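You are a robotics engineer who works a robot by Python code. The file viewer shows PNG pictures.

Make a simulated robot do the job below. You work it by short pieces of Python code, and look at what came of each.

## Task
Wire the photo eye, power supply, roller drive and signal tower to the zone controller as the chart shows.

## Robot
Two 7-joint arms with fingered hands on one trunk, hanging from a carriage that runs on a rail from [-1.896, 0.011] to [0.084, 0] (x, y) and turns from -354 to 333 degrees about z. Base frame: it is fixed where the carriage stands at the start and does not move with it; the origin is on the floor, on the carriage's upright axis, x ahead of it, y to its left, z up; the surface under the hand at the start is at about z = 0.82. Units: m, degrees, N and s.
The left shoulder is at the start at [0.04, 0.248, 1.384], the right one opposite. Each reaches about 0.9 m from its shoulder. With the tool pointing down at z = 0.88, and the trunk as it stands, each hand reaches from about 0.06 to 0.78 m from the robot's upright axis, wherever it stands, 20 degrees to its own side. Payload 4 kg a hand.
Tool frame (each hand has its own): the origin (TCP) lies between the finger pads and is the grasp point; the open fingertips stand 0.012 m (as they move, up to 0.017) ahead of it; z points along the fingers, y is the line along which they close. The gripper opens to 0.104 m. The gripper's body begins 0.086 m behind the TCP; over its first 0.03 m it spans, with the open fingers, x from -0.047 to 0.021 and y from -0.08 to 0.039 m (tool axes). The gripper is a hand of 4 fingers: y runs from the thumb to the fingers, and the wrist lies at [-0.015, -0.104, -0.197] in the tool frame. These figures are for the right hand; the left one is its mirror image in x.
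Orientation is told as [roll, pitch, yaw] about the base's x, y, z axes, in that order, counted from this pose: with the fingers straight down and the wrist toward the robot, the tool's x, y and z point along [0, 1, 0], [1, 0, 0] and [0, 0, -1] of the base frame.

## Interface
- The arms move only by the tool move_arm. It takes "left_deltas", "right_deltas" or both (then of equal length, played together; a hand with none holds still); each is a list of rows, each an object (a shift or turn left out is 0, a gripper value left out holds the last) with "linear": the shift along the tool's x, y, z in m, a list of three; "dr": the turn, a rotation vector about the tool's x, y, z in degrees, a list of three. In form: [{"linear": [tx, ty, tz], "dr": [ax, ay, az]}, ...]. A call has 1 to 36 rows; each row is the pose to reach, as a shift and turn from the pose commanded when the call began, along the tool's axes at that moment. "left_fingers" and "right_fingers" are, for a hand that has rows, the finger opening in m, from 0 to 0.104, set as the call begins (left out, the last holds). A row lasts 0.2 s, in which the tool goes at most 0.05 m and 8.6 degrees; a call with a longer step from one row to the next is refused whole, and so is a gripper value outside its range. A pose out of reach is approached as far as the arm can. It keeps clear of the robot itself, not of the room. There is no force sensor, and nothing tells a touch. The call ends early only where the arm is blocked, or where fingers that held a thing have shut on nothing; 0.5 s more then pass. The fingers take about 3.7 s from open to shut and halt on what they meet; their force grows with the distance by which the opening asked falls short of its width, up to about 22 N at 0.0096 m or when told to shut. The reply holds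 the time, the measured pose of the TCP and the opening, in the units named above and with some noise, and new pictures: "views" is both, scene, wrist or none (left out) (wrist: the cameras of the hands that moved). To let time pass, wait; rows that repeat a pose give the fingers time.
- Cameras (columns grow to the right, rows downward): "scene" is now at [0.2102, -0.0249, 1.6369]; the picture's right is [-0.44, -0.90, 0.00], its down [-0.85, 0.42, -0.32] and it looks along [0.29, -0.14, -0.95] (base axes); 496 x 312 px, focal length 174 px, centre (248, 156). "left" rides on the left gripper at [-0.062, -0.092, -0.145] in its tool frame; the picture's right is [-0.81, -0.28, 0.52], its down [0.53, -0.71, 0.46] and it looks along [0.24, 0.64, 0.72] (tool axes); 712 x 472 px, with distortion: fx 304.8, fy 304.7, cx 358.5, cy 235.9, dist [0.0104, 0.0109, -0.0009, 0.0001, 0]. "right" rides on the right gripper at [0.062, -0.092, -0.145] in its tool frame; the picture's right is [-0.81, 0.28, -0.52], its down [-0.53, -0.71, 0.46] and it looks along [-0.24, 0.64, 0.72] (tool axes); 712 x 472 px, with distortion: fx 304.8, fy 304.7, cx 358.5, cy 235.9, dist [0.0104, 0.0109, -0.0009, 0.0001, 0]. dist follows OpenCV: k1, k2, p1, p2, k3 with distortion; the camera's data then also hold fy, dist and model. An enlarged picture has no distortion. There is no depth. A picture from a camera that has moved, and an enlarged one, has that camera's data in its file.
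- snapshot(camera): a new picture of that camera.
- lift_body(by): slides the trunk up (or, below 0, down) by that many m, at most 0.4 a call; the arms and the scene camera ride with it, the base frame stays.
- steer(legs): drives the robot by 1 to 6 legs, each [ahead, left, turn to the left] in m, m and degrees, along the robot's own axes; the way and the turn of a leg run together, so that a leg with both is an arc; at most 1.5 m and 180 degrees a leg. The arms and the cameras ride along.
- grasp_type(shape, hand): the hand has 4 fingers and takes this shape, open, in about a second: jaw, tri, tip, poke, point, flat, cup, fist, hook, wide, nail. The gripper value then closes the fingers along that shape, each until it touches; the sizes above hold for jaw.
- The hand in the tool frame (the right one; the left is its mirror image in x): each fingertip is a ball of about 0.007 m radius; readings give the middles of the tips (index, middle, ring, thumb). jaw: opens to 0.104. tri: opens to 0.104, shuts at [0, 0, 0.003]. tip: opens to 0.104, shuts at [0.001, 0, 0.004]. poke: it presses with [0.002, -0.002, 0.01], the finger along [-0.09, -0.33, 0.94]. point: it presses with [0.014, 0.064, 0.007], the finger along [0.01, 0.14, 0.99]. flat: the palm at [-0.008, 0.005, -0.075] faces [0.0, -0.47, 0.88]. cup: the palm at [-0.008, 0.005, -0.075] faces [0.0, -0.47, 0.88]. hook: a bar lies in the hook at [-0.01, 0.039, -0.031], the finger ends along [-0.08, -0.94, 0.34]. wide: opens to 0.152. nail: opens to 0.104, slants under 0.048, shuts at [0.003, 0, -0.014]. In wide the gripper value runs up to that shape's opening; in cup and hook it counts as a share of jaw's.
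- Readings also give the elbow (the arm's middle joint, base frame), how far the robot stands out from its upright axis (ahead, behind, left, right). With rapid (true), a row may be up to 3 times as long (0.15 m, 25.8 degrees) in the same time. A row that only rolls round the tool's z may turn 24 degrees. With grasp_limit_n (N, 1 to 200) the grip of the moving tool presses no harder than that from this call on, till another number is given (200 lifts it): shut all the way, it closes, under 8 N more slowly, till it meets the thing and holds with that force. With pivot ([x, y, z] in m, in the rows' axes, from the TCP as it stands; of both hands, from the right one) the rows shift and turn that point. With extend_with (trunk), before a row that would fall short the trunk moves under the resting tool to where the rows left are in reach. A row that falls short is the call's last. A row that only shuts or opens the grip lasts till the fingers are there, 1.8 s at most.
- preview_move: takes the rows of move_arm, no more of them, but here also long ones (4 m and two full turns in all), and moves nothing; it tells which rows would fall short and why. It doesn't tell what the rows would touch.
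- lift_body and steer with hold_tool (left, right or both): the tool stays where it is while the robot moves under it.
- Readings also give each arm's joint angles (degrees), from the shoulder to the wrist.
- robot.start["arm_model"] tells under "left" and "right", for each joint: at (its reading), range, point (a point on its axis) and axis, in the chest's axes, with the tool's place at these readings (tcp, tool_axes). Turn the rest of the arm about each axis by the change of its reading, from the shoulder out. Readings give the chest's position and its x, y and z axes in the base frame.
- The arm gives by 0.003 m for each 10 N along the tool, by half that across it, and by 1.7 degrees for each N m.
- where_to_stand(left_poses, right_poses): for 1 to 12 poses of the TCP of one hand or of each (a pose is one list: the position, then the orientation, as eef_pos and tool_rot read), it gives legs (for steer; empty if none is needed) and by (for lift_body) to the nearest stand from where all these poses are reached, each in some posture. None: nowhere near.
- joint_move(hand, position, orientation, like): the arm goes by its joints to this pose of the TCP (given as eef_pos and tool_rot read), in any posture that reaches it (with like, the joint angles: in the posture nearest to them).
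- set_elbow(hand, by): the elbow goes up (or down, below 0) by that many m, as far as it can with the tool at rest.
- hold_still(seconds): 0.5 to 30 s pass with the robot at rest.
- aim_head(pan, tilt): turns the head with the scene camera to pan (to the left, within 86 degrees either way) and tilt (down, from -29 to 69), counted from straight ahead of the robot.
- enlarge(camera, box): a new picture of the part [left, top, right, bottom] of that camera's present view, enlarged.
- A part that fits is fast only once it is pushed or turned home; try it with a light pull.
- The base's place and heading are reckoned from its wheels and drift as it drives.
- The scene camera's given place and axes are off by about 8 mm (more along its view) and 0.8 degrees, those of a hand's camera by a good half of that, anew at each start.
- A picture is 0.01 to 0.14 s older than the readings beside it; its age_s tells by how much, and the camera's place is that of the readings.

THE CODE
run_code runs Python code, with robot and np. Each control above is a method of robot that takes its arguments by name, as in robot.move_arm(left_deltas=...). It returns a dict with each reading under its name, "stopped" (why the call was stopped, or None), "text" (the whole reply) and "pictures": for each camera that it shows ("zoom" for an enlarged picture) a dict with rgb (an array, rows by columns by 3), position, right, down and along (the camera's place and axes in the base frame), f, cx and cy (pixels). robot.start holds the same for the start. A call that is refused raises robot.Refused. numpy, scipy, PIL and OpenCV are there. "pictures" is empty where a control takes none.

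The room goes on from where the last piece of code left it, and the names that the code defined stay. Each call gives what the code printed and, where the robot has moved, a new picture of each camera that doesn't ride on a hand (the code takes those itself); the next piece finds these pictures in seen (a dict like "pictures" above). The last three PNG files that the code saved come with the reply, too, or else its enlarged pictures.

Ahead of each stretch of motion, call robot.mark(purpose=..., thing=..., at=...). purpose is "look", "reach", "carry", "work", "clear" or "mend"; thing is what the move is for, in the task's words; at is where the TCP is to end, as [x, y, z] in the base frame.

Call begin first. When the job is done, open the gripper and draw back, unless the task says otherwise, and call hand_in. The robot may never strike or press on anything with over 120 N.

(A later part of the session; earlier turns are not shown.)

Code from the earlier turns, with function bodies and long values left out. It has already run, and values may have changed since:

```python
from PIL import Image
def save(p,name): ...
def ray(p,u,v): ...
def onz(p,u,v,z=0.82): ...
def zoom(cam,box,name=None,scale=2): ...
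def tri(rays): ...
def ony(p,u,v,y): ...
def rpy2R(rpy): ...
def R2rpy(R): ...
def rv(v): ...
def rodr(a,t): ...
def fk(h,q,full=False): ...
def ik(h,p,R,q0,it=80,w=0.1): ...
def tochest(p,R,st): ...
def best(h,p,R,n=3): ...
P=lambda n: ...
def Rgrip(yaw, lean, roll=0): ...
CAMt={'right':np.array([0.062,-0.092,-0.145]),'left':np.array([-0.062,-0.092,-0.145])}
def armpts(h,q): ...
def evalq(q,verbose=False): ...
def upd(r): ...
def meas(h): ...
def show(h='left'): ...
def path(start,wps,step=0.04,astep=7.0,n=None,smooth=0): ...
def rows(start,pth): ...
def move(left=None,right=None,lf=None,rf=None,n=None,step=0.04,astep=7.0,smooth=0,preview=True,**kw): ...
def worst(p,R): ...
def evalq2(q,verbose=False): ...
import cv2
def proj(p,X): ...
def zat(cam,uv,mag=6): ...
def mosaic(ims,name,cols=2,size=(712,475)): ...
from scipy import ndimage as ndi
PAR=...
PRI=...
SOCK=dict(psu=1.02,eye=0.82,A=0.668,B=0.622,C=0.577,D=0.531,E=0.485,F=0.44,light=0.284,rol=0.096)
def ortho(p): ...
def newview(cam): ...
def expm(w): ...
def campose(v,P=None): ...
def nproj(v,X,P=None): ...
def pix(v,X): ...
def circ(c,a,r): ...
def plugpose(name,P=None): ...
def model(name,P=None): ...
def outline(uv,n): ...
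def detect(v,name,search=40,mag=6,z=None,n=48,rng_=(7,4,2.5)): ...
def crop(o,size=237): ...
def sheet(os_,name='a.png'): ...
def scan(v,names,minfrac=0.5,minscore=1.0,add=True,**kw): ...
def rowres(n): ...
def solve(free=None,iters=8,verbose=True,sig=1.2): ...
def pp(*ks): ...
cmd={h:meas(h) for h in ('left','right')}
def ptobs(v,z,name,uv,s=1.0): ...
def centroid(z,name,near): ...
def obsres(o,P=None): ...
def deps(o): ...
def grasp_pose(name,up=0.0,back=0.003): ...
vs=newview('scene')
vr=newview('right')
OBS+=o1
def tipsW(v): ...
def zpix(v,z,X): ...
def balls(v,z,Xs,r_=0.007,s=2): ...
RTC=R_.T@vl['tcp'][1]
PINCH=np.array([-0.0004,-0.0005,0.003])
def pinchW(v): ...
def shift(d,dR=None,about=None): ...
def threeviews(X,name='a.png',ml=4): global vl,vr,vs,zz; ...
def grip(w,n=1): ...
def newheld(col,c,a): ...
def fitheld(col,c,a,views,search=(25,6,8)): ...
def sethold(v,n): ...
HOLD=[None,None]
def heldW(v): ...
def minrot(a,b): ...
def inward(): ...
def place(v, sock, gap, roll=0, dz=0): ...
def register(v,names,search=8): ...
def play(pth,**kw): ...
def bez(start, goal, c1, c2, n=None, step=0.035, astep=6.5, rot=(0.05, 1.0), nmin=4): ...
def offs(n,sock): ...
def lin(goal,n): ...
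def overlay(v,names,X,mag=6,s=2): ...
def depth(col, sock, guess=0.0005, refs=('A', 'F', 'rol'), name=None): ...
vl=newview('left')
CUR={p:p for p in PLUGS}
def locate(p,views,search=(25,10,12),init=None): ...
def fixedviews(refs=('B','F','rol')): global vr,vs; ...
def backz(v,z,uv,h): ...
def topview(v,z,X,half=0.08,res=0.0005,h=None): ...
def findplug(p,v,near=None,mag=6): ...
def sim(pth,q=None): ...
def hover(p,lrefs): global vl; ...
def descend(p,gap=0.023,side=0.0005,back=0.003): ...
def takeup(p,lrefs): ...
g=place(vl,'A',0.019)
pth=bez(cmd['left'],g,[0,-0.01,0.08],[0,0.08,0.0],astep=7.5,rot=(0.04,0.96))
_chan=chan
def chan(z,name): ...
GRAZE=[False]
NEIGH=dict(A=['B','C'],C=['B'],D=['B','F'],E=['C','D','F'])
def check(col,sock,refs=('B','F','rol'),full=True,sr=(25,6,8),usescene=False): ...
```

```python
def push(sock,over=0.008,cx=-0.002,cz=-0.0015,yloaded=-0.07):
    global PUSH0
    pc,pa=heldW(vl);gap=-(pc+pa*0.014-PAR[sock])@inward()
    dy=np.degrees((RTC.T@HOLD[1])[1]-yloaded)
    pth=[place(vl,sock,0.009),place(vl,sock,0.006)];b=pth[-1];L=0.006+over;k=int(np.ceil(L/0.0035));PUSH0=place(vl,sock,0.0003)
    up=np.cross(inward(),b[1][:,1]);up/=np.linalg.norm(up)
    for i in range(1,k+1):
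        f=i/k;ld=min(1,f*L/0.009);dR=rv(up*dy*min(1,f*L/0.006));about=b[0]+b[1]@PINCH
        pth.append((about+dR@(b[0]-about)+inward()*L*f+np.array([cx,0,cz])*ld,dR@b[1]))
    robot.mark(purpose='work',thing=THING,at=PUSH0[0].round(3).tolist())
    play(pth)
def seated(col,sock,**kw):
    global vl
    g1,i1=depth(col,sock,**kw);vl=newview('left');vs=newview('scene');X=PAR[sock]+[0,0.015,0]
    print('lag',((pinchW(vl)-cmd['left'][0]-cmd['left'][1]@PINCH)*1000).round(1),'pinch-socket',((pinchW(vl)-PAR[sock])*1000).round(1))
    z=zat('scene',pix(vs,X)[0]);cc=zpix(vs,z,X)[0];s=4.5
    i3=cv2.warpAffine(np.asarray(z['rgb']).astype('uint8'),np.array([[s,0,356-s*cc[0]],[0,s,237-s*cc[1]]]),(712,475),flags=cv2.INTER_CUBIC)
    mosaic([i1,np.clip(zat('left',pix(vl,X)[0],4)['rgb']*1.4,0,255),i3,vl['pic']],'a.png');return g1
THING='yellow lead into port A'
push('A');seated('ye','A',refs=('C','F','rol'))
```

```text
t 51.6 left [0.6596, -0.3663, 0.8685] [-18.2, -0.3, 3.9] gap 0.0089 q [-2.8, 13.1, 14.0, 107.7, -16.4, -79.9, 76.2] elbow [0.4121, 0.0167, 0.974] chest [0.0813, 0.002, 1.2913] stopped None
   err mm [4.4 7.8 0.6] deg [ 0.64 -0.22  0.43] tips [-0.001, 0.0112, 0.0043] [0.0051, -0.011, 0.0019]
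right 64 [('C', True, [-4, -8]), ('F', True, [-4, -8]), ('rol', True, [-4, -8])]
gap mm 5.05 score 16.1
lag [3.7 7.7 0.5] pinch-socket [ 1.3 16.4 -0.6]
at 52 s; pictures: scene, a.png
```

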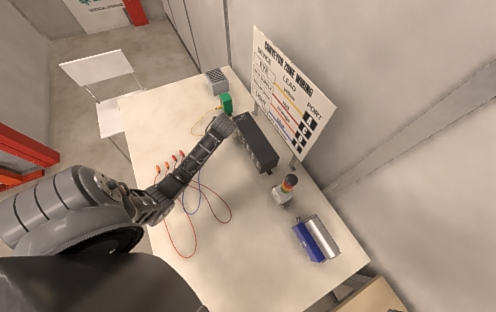

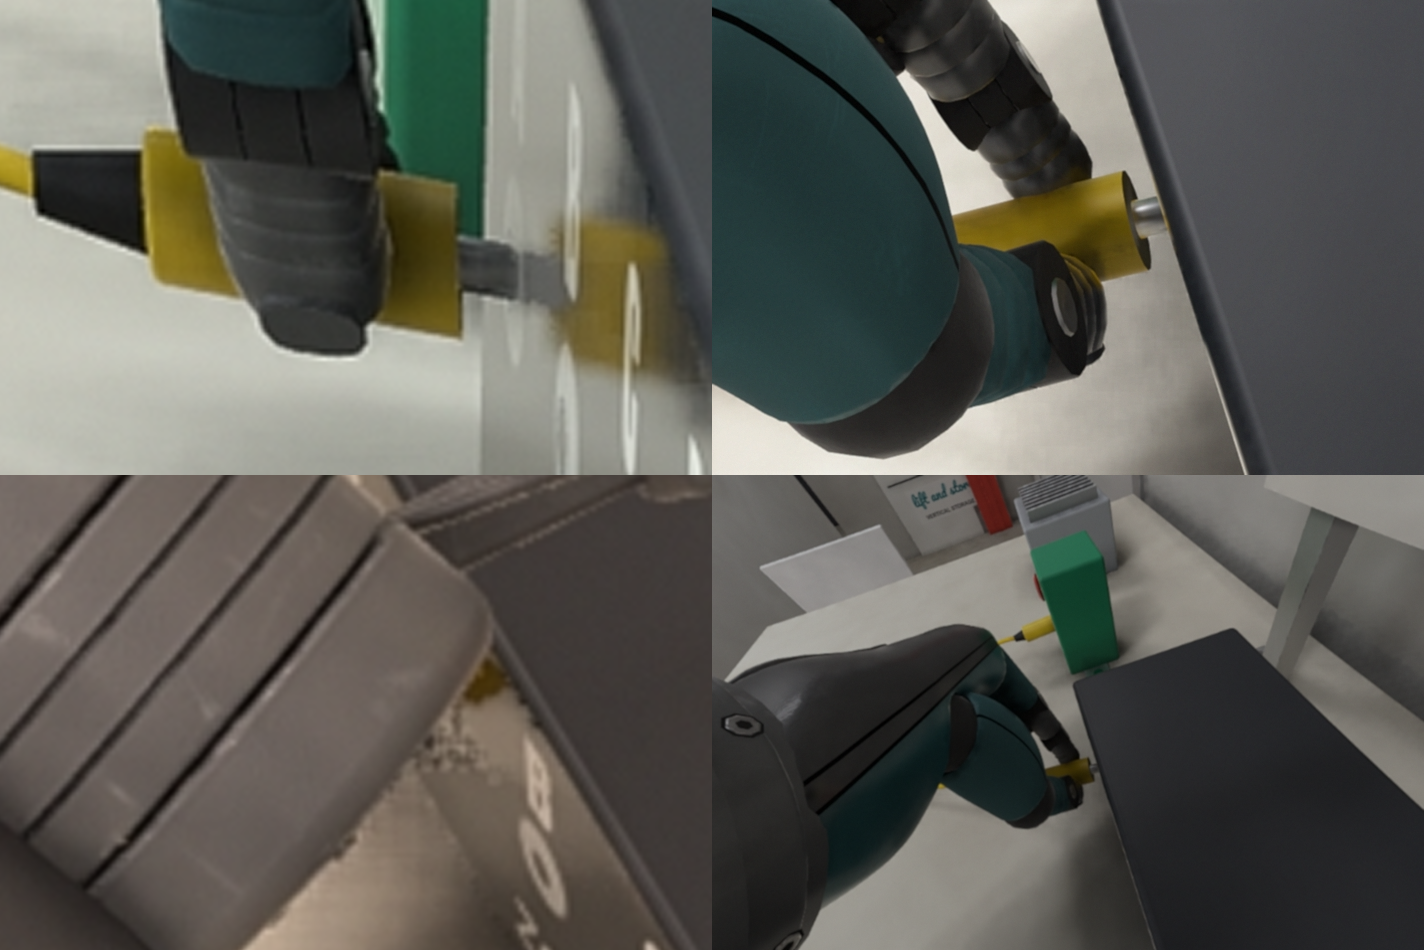

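```python
n=check('ye','A',refs=('C','F','rol'),full=False,sr=(60,10,14))
```

```text
scene 68 [('C', True, [0, 1]), ('F', True, [0, 0]), ('rol', True, [0, 1])]
right 69 [('C', True, [-4, -9]), ('F', True, [-4, -10]), ('rol', True, [-4, -10])]
yeH16 [ 657.8 -365.   865.6] [-95.1   2.3] +- [0.1 0.1 0.2] [0.6 0.9]
plug in tool from pinch mm [ 4.3  0.2 -0.4] axis [-0.952 -0.17   0.253]
pin tip off-axis mm x -1.08 z 0.39; face gap 5.26; yaw -5.5 pitch 3.4
pinch [ 658.5 -369.3  866.3] lag [3.8 6.2 1.1]
at 52 s; pictures: a.png, b.png
```

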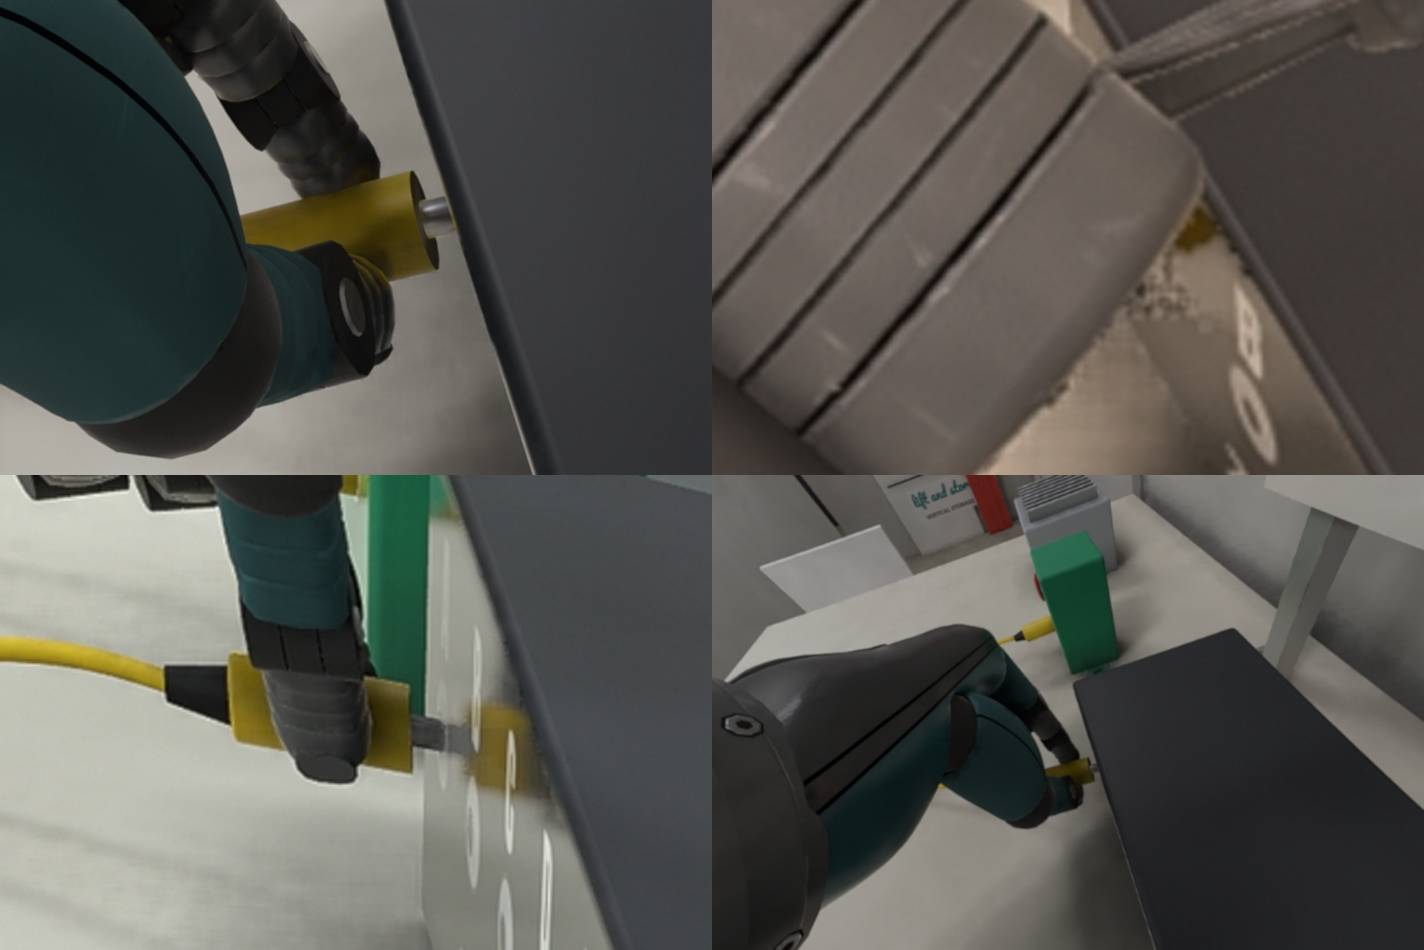

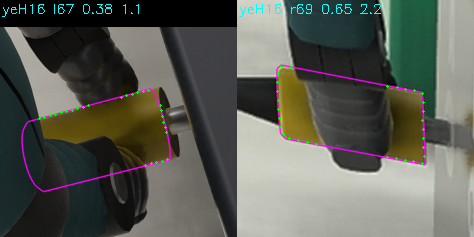

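```python
g1_=shift([-0.0018,0,0.0014],rv([0,0,3]));g2_=(g1_[0]+inward()*0.006,g1_[1])
play(lin(g1_,2)+path(g1_,[g2_],n=3));seated('ye','A',refs=('C','F','rol'))
```

```text
t 53.0 left [0.6559, -0.3726, 0.8705] [-17.8, -0.2, 7.0] gap 0.0086 q [-0.9, 11.9, 13.2, 106.7, -19.2, -82.1, 78.2] elbow [0.4098, 0.0018, 0.9757] chest [0.0812, 0.0022, 1.2913] stopped None
   err mm [2.6 7.5 1.2] deg [ 1.04 -0.04  0.53] tips [-0.0011, 0.0118, 0.0046] [0.0021, -0.0103, 0.0017]
right 70 [('C', True, [-4, -8]), ('F', True, [-4, -8]), ('rol', True, [-4, -8])]
gap mm -0.40 score 18.5
lag [3.5 8.2 0.7] pinch-socket [-0.7 10.9  1. ]
at 53 s; pictures: scene, a.png
```

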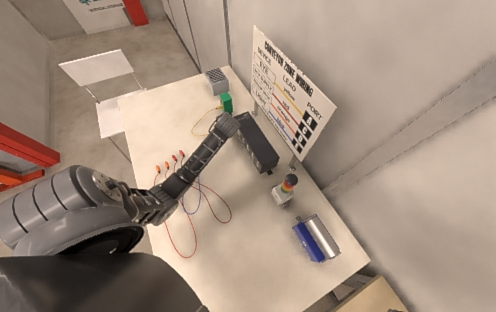

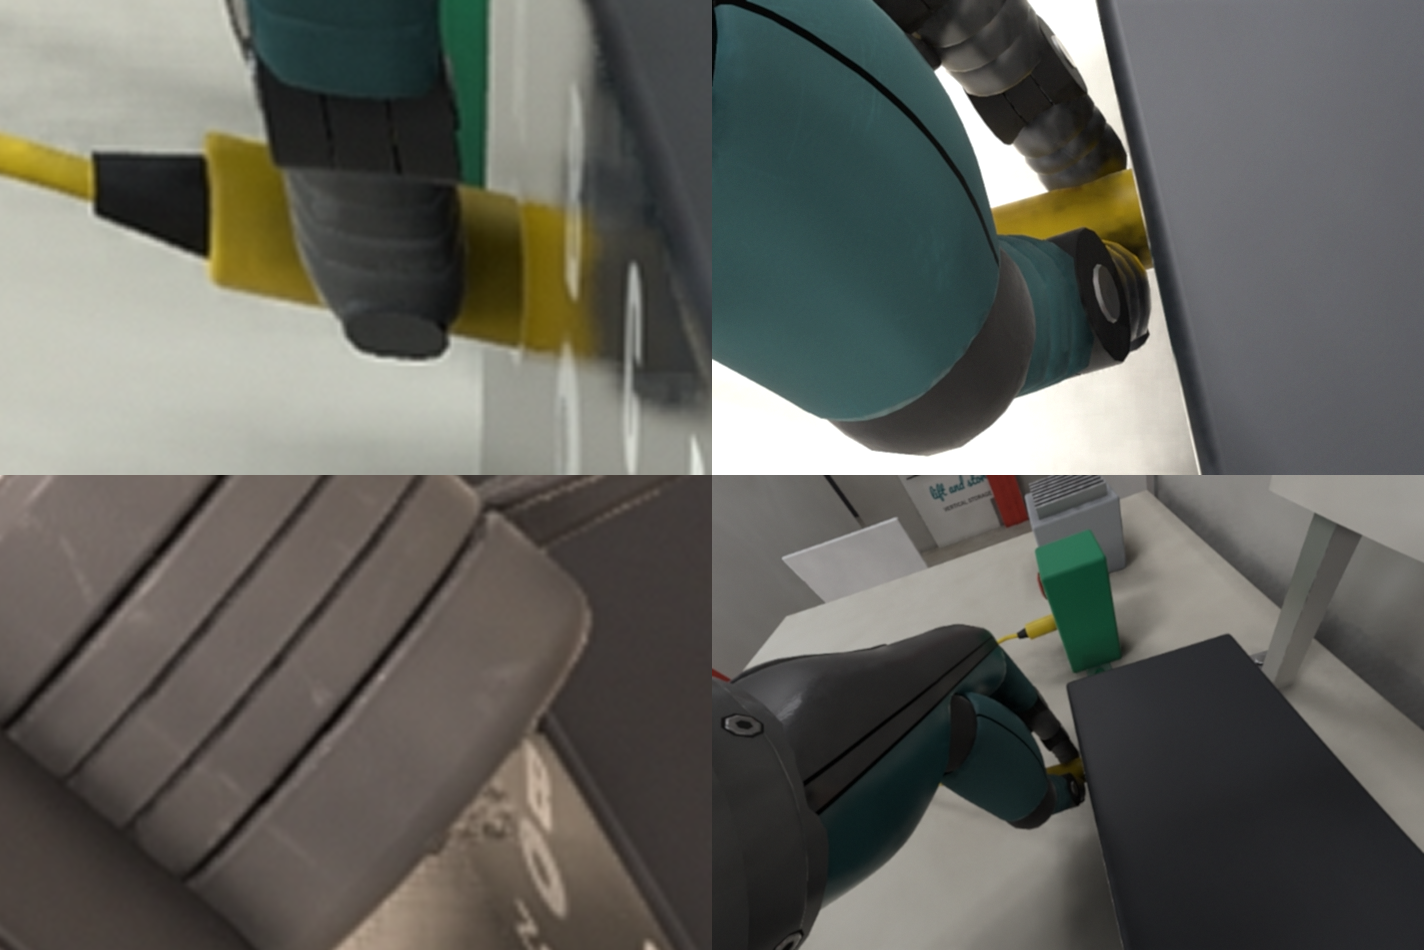

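```python
play(lin(shift(-inward()*0.0125+[0.003,0,-0.0005],rv([0,0,-2])),3));seated('ye','A',refs=('C','F','rol'))
g1,i1=depth('ye','eye',refs=('C','F','rol'));Image.fromarray(i1).save('b.png')
```

```text
t 53.9 left [0.656, -0.369, 0.8696] [-18.9, 0.1, 4.6] gap 0.008 q [-3.0, 12.5, 14.4, 108.2, -16.7, -79.9, 76.7] elbow [0.4103, 0.0159, 0.9739] chest [0.0812, -0.0011, 1.2896] stopped None
   err mm [-0.4 -1.4  0.8] deg [-0.09  0.13  0.12] tips [-0.0012, 0.0109, 0.004] [-0.0003, -0.0118, 0.0026]
right 73 [('C', True, [2, 1]), ('F', True, [2, 2]), ('rol', True, [1, 3])]
gap mm -0.40 score 16.3
lag [ 1.1 -0.1  0.6] pinch-socket [-0.  15.1  0.3]
right 76 [('C', True, [2, 1]), ('F', True, [2, 2]), ('rol', True, [1, 3])]
gap mm 10.40 score 0.9
at 54 s; pictures: scene, a.png, b.png
```

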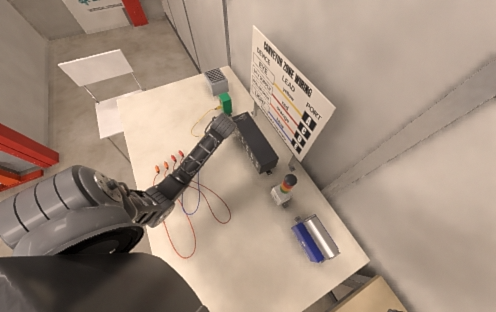

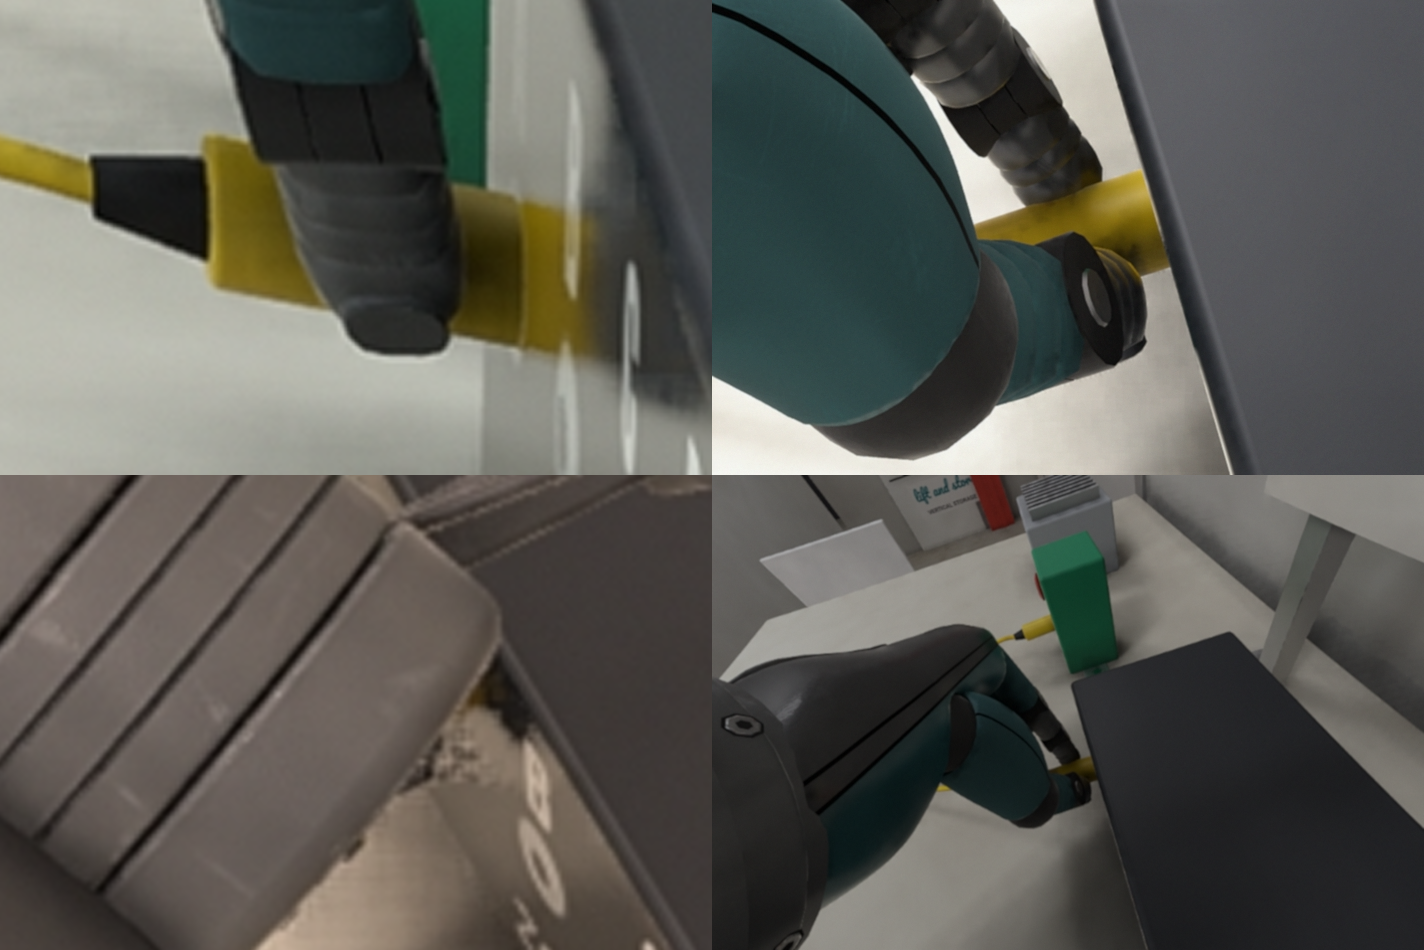

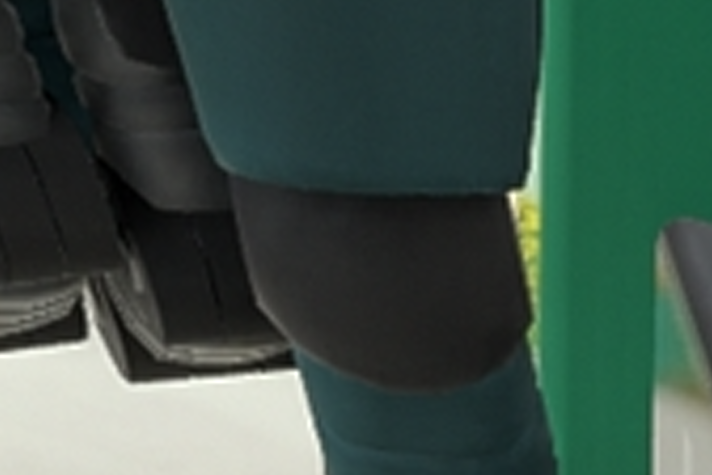

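```python
play(lin(shift(-inward()*0.002),1));g1=seated('ye','A',refs=('C','F','rol'))
assert g1<0.0003
g=grasp_pose(CUR['bl2'],0.035);print(g[0],R2rpy(g[1]))
pth=bez(cmd['left'],g,[0,0.03,0.10],[0,0,0.05],rot=(0.15,1),astep=7.5);sim(pth)
robot.mark(purpose='clear',thing='yellow lead at port A',at=(cmd['left'][0]+[0,0.01,0.04]).round(3).tolist())
grip(0.024)
robot.mark(purpose='reach',thing='blue lead, first plug',at=grasp_pose(CUR['bl2'])[0].round(3).tolist())
play(pth)
hover('bl2',['bl1','re1','re2','B','C'])
g1,i1=depth('ye','eye',refs=('C','F','rol'));g2,i2=depth('ye','A',refs=('C','F','rol'));mosaic([vl['pic'],i1,i2,vr['pic']],'a.png')
```

```text
t 54.4 left [0.6561, -0.3683, 0.87] [-19.1, 0.1, 4.5] gap 0.0079 q [-3.4, 12.4, 14.6, 108.5, -16.5, -79.8, 76.6] elbow [0.4084, 0.0185, 0.9749] chest [0.0811, -0.0015, 1.2897] stopped None
   err mm [-0.3 -2.7  1.2] deg [-0.29  0.11  0.02] tips [-0.0012, 0.0109, 0.004] [-0.0016, -0.0129, 0.0026]
right 77 [('C', True, [1, 0]), ('F', True, [1, 0]), ('rol', True, [0, 0])]
gap mm -0.65 score 13.0
lag [ 0.3 -1.2  1.1] pinch-socket [-0.8 16.1  0.8]
[ 0.57299593 -0.17672997  0.86632321] [-20.           0.          68.53062756]
sim q [ -12.  -15.   19.  123.  -53. -107.  115.] err 0.0000 margin 8 elbow z 0.965
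t 55.8 left [0.6562, -0.3675, 0.8698] [-18.9, 0.2, 4.7] gap 0.0251 q [-3.4, 12.3, 14.6, 108.4, -16.7, -79.8, 76.8] elbow [0.4094, 0.0198, 0.9715] chest [0.0812, -0.0014, 1.2896] stopped None
[[0.0007, 0.0192, 0.0047], [0.0072, -0.0037, -0.0484], [0.025, -0.0079, -0.0555], [-0.0011, -0.0208, 0.0029]]
t 58.9 left [0.5713, -0.1768, 0.8676] [-19.7, 0.0, 68.6] gap 0.0251 q [-14.8, -4.1, 13.7, 123.4, -44.3, -115.1, 121.7] elbow [0.305, 0.0607, 0.9662] chest [0.0811, -0.0013, 1.2897] stopped None
   err mm [-1.7 -0.1  1.3] deg [0.11 0.28 0.07] tips [0.0007, 0.0192, 0.0047] [-0.0011, -0.0208, 0.0029]
scene 81 [('B', True, [-1, 0]), ('F', True, [-1, -1]), ('rol', True, [-1, 0])]
right 82 [('B', True, [1, -1]), ('F', True, [0, 0]), ('rol', True, [-1, 0])]
left 80 [('bl1', True, [-14, -5]), ('re1', True, [-12, -4]), ('re2', True, [-12, -4])]
bl2 [ 576.8 -178.9] -21.4 moved [-0.1 -0.1  0.1]
pinch-plug in plug axes mm [-4.4  0.2 34.5] [ 1.3  0.4  0.3 -0.7  1.9  0.6]
right 83 [('C', True, [1, 0]), ('F', True, [0, 0]), ('rol', True, [-1, 0])]
gap mm 0.20 score 20.8
right 84 [('C', True, [1, 0]), ('F', True, [0, 0]), ('rol', True, [-1, 0])]
gap mm -0.55 score 16.6
at 59 s; pictures: scene, b.png, a.png
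```

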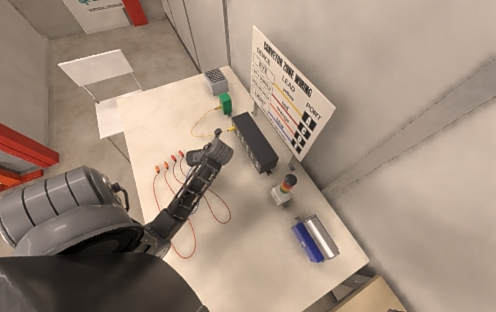

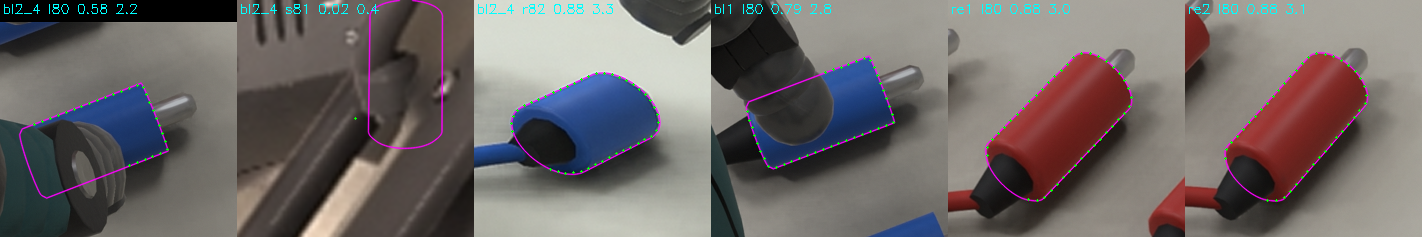

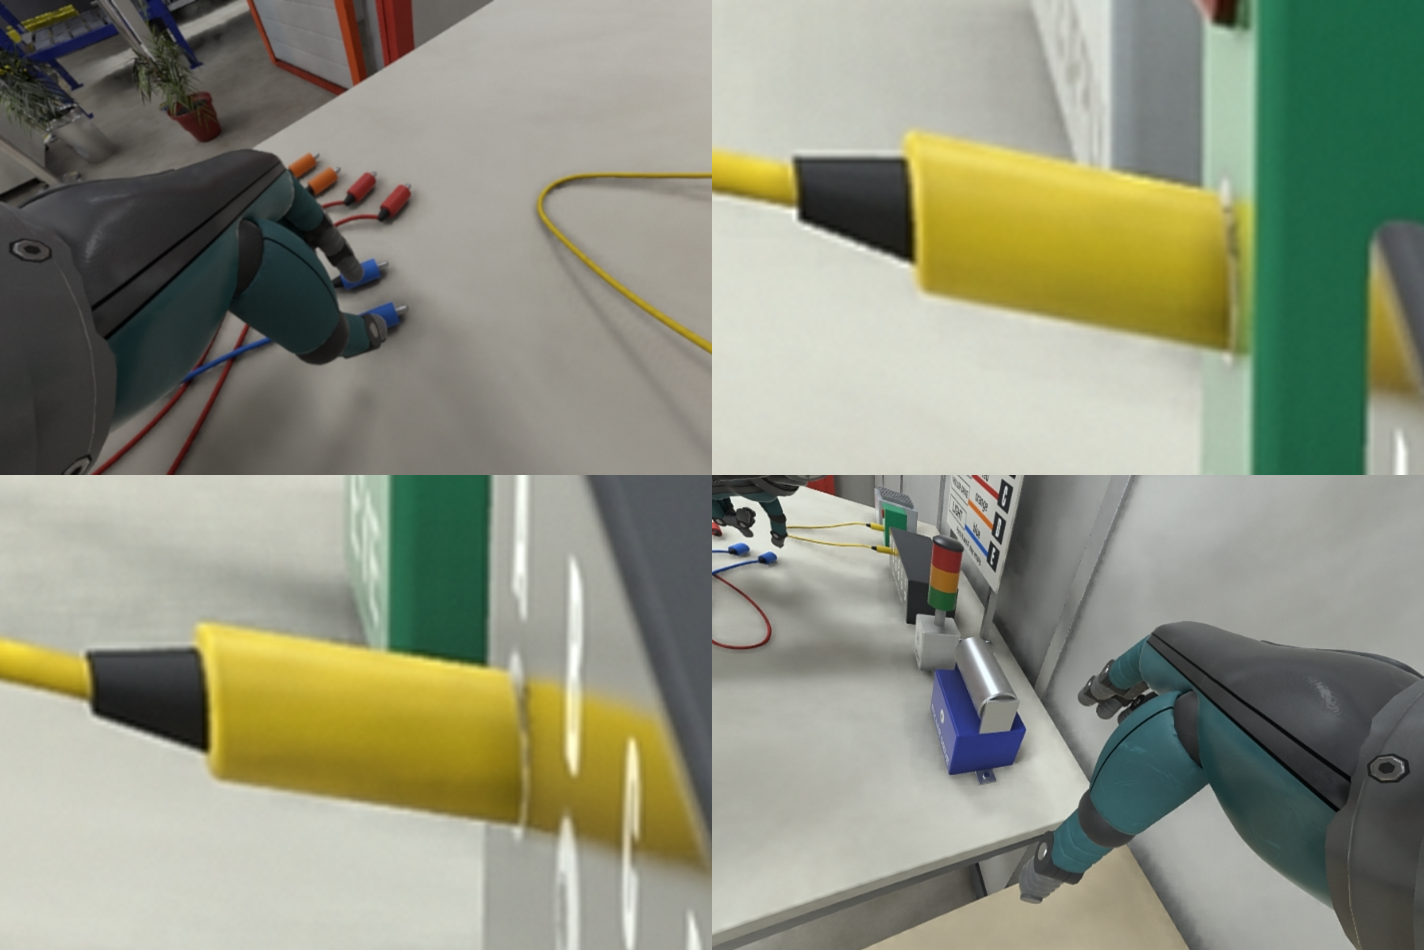

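```python
zl=zat('scene',pix(vs,PAR['light'])[0]);zr=zat('right',pix(vr,PAR['light'])[0])
def darkspot(v,z,X,w):
    c=np.rint(zpix(v,z,X)[0]).astype(int);I=ndi.gaussian_filter(z['rgb'].astype(float).mean(2),1.2)-ndi.gaussian_filter(z['rgb'].astype(float).mean(2),3)
    s=I[c[1]-w[1]:c[1]+w[1]+1,c[0]-w[0]:c[0]+w[0]+1];j=np.unravel_index(s.argmin(),s.shape);return c-w+np.array(j[::-1])
u1=darkspot(vs,zl,PAR['light']+[-0.012,0,0],np.array([7,10]))
c_,R_=campose(vs);d=R_@np.r_[(u1+0.5-[zl['cx'],zl['cy']])/zl['f'],1];X=c_+d*(PAR['row'][1]-c_[2])/d[2];print(X,PAR['light'])
PAR['light'][0]=X[0];PRI['light']=(PAR['light'].copy(),np.ones(3)*0.05)
oo=scan(vs,['light'],search=2,rng_=(2,1.5,1.5),minscore=0.3)+scan(vr,['light'],search=4,rng_=(2,1.5,1.5),minscore=0.3);solve(free=['light']);pp('light');sheet(oo,'c.png')
descend('bl2',side=0.0);takeup('bl2',['bl1','re1','re2'])
```

```text
[ 0.27228188 -0.38126708  0.86636169] [ 0.28392755 -0.38168575  0.86633887]
scene 81 [('light', True, [-1, 0])]
right 82 [('light', True, [-2, -1])]
it 7 bad [('eye', 0, 0.5), ('psu', 3, 0.56), ('eye', 3, 0.66), ('psu', 6, 0.64), ('eye', 6, 0.68), ('psu', 9, 0.67), ('eye', 9, 0.67), ('light', 81, 0.89), ('light', 82, 0.53)]
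light [ 273.  -381.6  866. ] +- [0.5 0.1 0.4]
descend [  1.2  -0.7 -33.8]
t 60.1 left [0.5733, -0.1781, 0.8335] [-19.7, -0.1, 68.5] gap 0.0205 q [-16.5, -0.6, 11.8, 118.6, -39.1, -113.1, 128.7] elbow [0.322, 0.075, 0.9665] chest [0.0812, -0.0015, 1.2894] stopped None
   err mm [-0.9 -0.7  1. ] deg [ 0.2   0.24 -0.17] tips [-0.0007, 0.0184, 0.0042] [0.0002, -0.0202, 0.0031]
t 61.5 left [0.5736, -0.1777, 0.8344] [-19.7, -0.1, 68.5] gap 0.0071 q [-16.5, -0.7, 11.8, 118.7, -39.2, -113.2, 128.6] elbow [0.322, 0.075, 0.9665] chest [0.0813, -0.0015, 1.2894] stopped None
[[-0.0016, 0.0087, 0.0045], [0.0084, -0.0042, -0.0534], [0.0254, -0.0071, -0.0604], [0.0033, -0.0132, 0.0028]]
left 85 [('bl1', np.False_, [-2, 7]), ('re1', True, [-4, 4]), ('re2', True, [-2, 3])]
scene 86 [('B', True, [0, 1]), ('F', True, [0, 0]), ('rol', True, [-1, -1])]
right 87 [('B', True, [1, 0]), ('F', True, [0, -1]), ('rol', True, [0, 0])]
blH17 [ 576.9 -180.8  828.8] [-17.6  -0.3] +- [0.1 0.1 0.2] [0.5 0.7]
plug in tool from pinch mm [-2.8 -1.4  2.9] axis [-0.937  0.066  0.343]
at 62 s; pictures: scene, c.png, a.png, b.png
```

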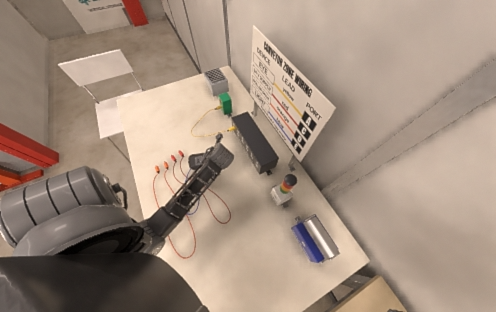

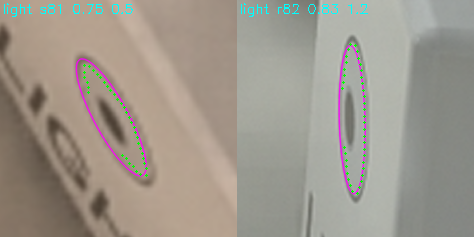

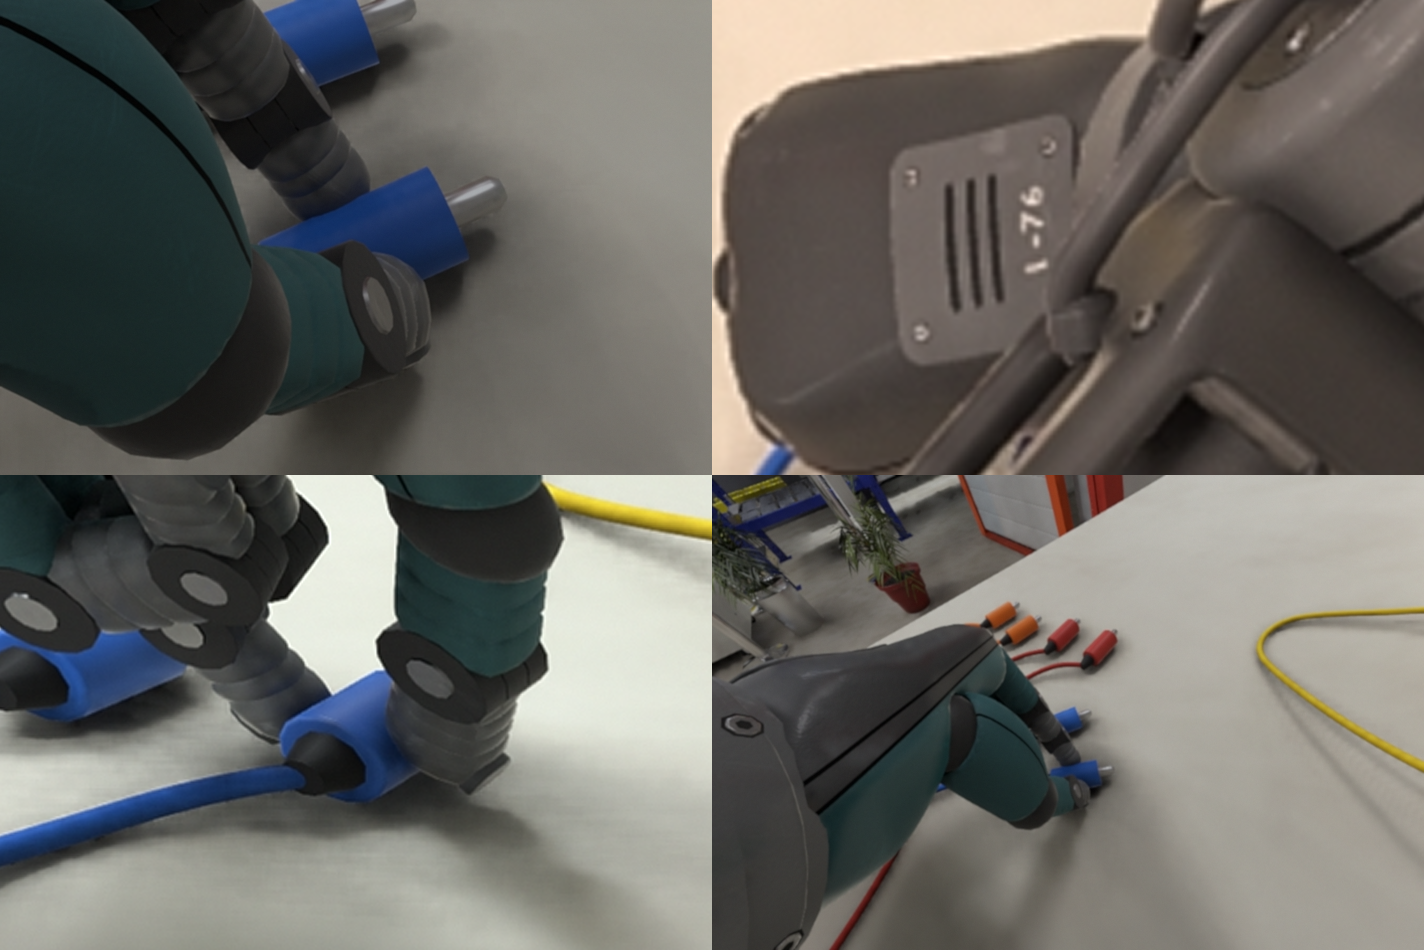

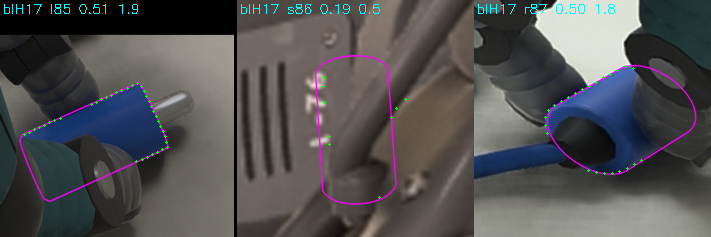

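```python
def towerclear(pth):
    m=9
    for p,R in pth:
        for off,r_ in ((CAMt['left'],0.03),(np.array([0.015,-0.104,-0.197]),0.055),(np.array([0.012,-0.02,-0.1]),0.04),(np.array([-0.012,0.03,-0.06]),0.012)):
            X=p+R@off;m=min(m,np.hypot(np.hypot(X[0]-0.273,X[1]+0.408)-0.019,max(0,X[2]-1.025))-r_)
    print('tower clearance %.3f'%m);return m
THING='blue lead into the signal tower'
g=place(vl,'light',0.022);print(g[0],R2rpy(g[1]))
pth=bez(cmd['left'],g,[-0.01,-0.03,0.09],[0.02,0.10,0.0],astep=7.5,rot=(0.04,0.85),step=0.035);sim(pth);assert towerclear(pth)>0.02;towerclear([place(vl,'light',-0.005)])
robot.mark(purpose='carry',thing=THING,at=place(vl,'light',0)[0].round(3).tolist())
play(pth)
n=check('bl','light',refs=('C','F','rol'),usescene=True)
```

```text
[ 0.27673097 -0.34090948  0.86966126] [-2.02893595e+01 -1.88157124e-02 -4.10603312e+00]
sim q [-20.  -6. -33. 121. -56. -92.  99.] err 0.0000 margin 2 elbow z 0.969
tower clearance 0.051
tower clearance 0.027
t 65.6 left [0.2763, -0.3426, 0.8713] [-20.4, -0.1, -4.2] gap 0.0062 q [-13.6, 1.9, -37.5, 120.6, -49.1, -99.6, 104.5] elbow [0.3116, 0.0629, 0.9669] chest [0.0813, -0.0013, 1.2892] stopped None
   err mm [-0.4 -1.7  1.6] deg [-0.12 -0.07 -0.09] tips [-0.0023, 0.0108, 0.0047] [-0.0006, -0.0116, 0.0027]
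left 88 [('light', True, [18, 13])]
scene 89 [('C', True, [0, 1]), ('F', True, [0, 0]), ('rol', True, [-1, -1])]
right 90 [('C', True, [1, 0]), ('F', True, [1, -1]), ('rol', True, [0, 0])]
blH18 [ 276.6 -346.9  865. ] [-97.    0.5] +- [0.1 0.1 0.2] [0.4 0.6]
plug in tool from pinch mm [-2.4 -1.5  3.7] axis [-0.939 -0.051  0.341]
pin tip off-axis mm x 0.50 z -0.71; face gap 20.88; yaw -6.6 pitch 0.5
pinch [ 278.2 -343.4  867.7] lag [ 2.  -1.1  0.7]
at 66 s; pictures: scene, a.png, b.png
```

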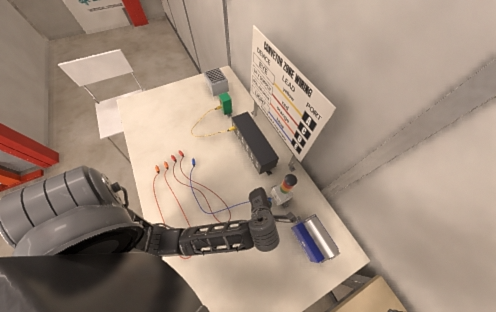

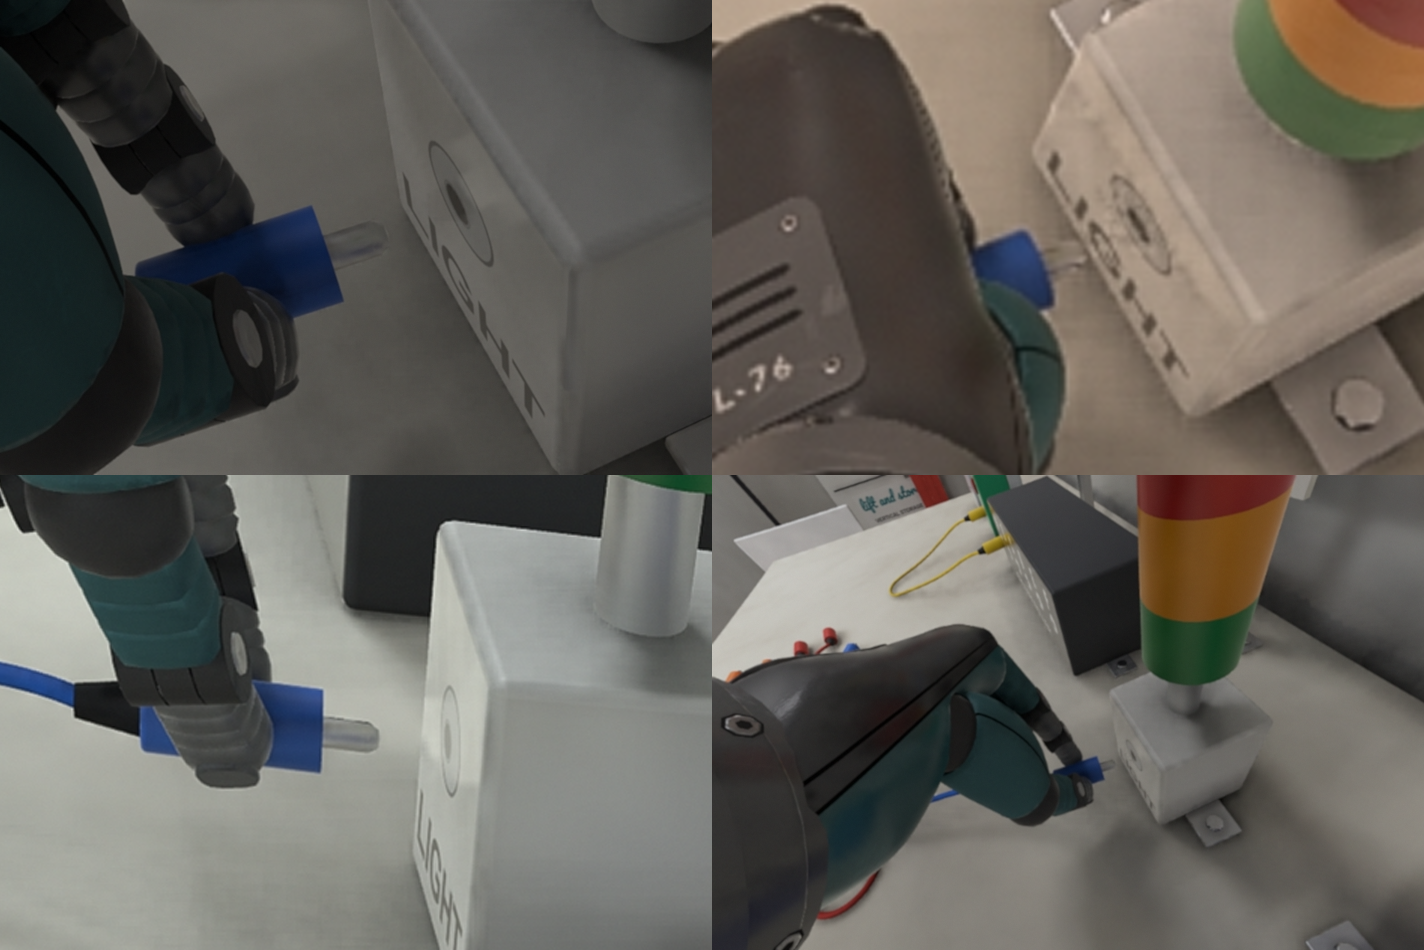

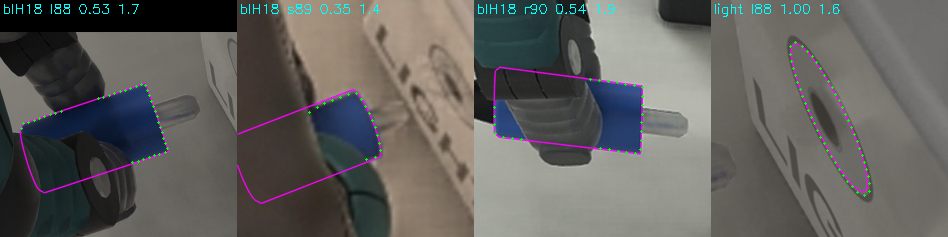

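```python
play(lin(place(vl,'light',0.0108),3))
n=check('bl','light',refs=('C','F','rol'),usescene=True)
```

```text
t 66.7 left [0.2717, -0.3521, 0.8717] [-19.7, 0.1, 2.4] gap 0.0066 q [-9.8, -1.2, -37.8, 116.5, -50.3, -105.0, 108.5] elbow [0.3011, 0.0369, 0.9653] chest [0.0811, -0.0013, 1.2893] stopped None
   err mm [-1.1 -1.4  1.1] deg [ 0.1   0.15 -0.08] tips [-0.0023, 0.0108, 0.0047] [-0.0006, -0.0116, 0.0027]
left 91 [('light', np.False_, [-6, 22])]
scene 92 [('C', True, [-1, -1]), ('F', True, [0, 0]), ('rol', True, [-1, -1])]
right 93 [('C', True, [1, 0]), ('F', True, [1, -1]), ('rol', True, [0, 0])]
blH19 [ 270.2 -355.3  868.1] [-90.7   0.8] +- [0.1 0.1 0.2] [0.5 0.7]
plug in tool from pinch mm [-2.2 -1.   4.2] axis [-0.937 -0.048  0.346]
pin tip off-axis mm x -0.63 z 0.74; face gap 11.64; yaw 0.1 pitch -0.5
pinch [ 273.3 -352.4  870.1] lag [ 0.9 -0.3  2.2]
at 67 s; pictures: scene, a.png, b.png
```

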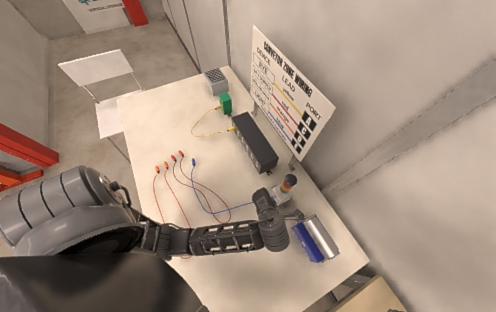

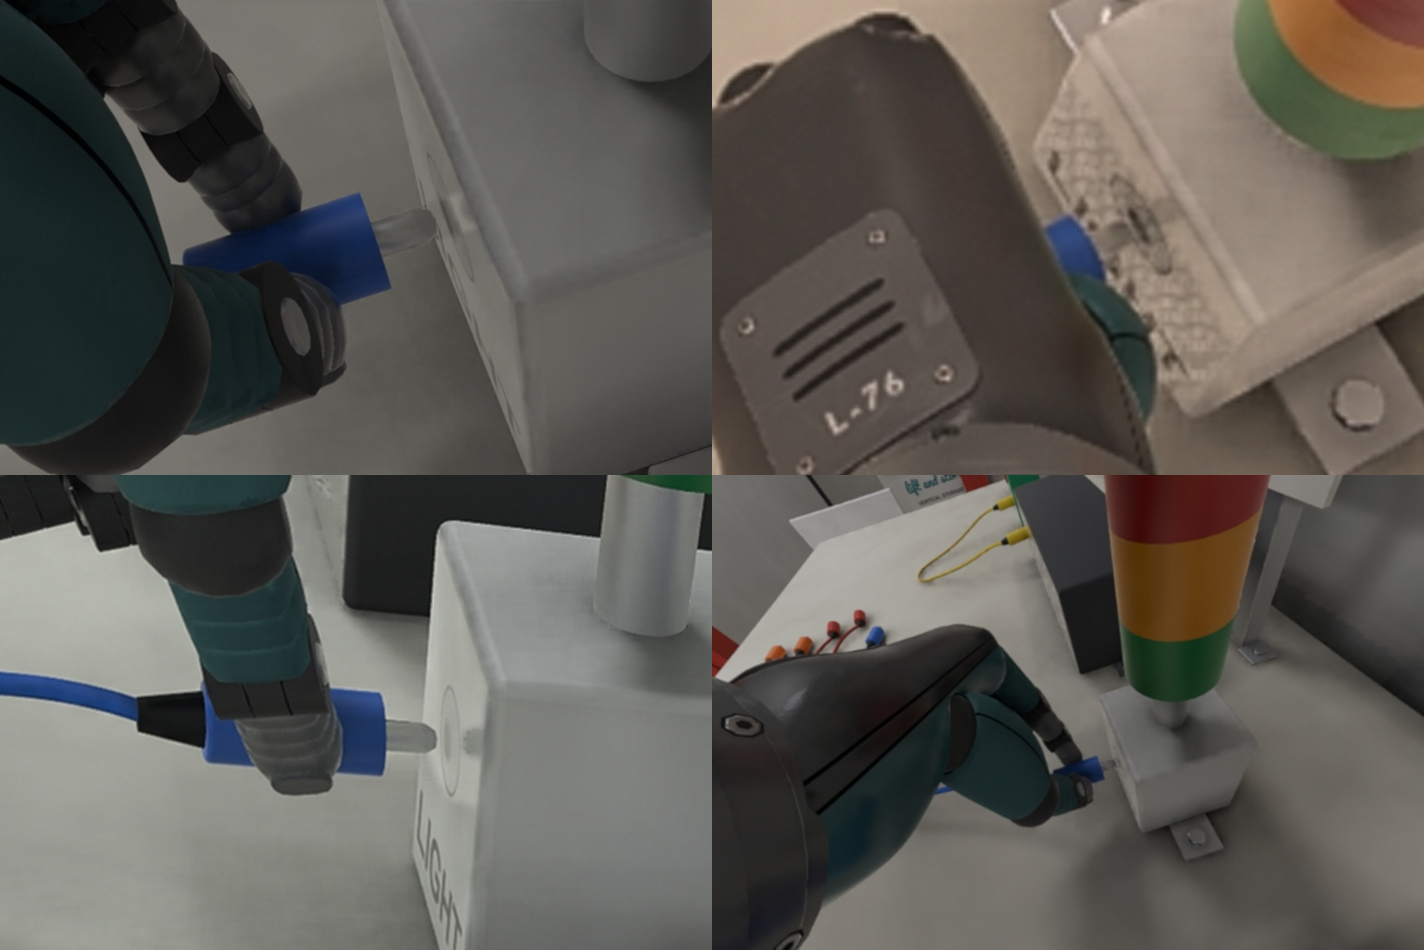

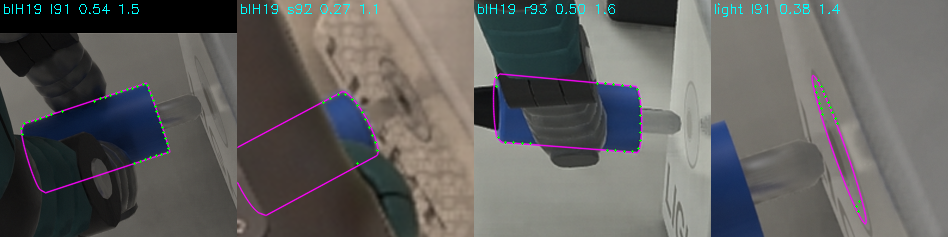

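```python
def push(sock,over=0.010,cx=-0.002,cz=-0.0005,yloaded=-0.10,adj=(0,0,0)):
    global PUSH0
    dy=np.degrees((RTC.T@HOLD[1])[1]-yloaded)
    pth=[place(vl,sock,0.009),place(vl,sock,0.006)];pth=[(p+np.array(adj),R) for p,R in pth];b=pth[-1];L=0.006+over;k=int(np.ceil(L/0.0035));PUSH0=place(vl,sock,0.0003)
    up=np.cross(inward(),b[1][:,1]);up/=np.linalg.norm(up)
    for i in range(1,k+1):
        f=i/k;ld=min(1,f*L/0.011);dR=rv(up*dy*min(1,f*L/0.009));about=b[0]+b[1]@PINCH
        pth.append((about+dR@(b[0]-about)+inward()*L*f+np.array([cx,0,cz])*ld,dR@b[1]))
    robot.mark(purpose='work',thing=THING,at=PUSH0[0].round(3).tolist())
    play(pth)
push('light',over=0.010,cx=-0.0008,cz=-0.0005,adj=(-0.0005,0,0.0004));seated('bl','light',refs=('C','F','rol'))
```

```text
t 68.8 left [0.2734, -0.3683, 0.8733] [-19.8, 0.0, 5.7] gap 0.0065 q [-4.7, -1.3, -38.5, 112.6, -48.0, -108.4, 112.2] elbow [0.3046, 0.0084, 0.9652] chest [0.0807, 0.0003, 1.2883] stopped None
   err mm [1.4 4.  3.7] deg [0.45 0.07 0.36] tips [-0.0004, 0.0084, 0.0035] [0.0053, -0.0077, 0.0004]
right 94 [('C', np.False_, [-2, -7]), ('F', np.False_, [-1, 1]), ('rol', True, [-8, 3])]
gap mm 4.95 score 10.7
lag [2.8 3.6 5.9] pinch-socket [ 1.5 11.5  6.8]
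at 69 s; pictures: scene, a.png
```

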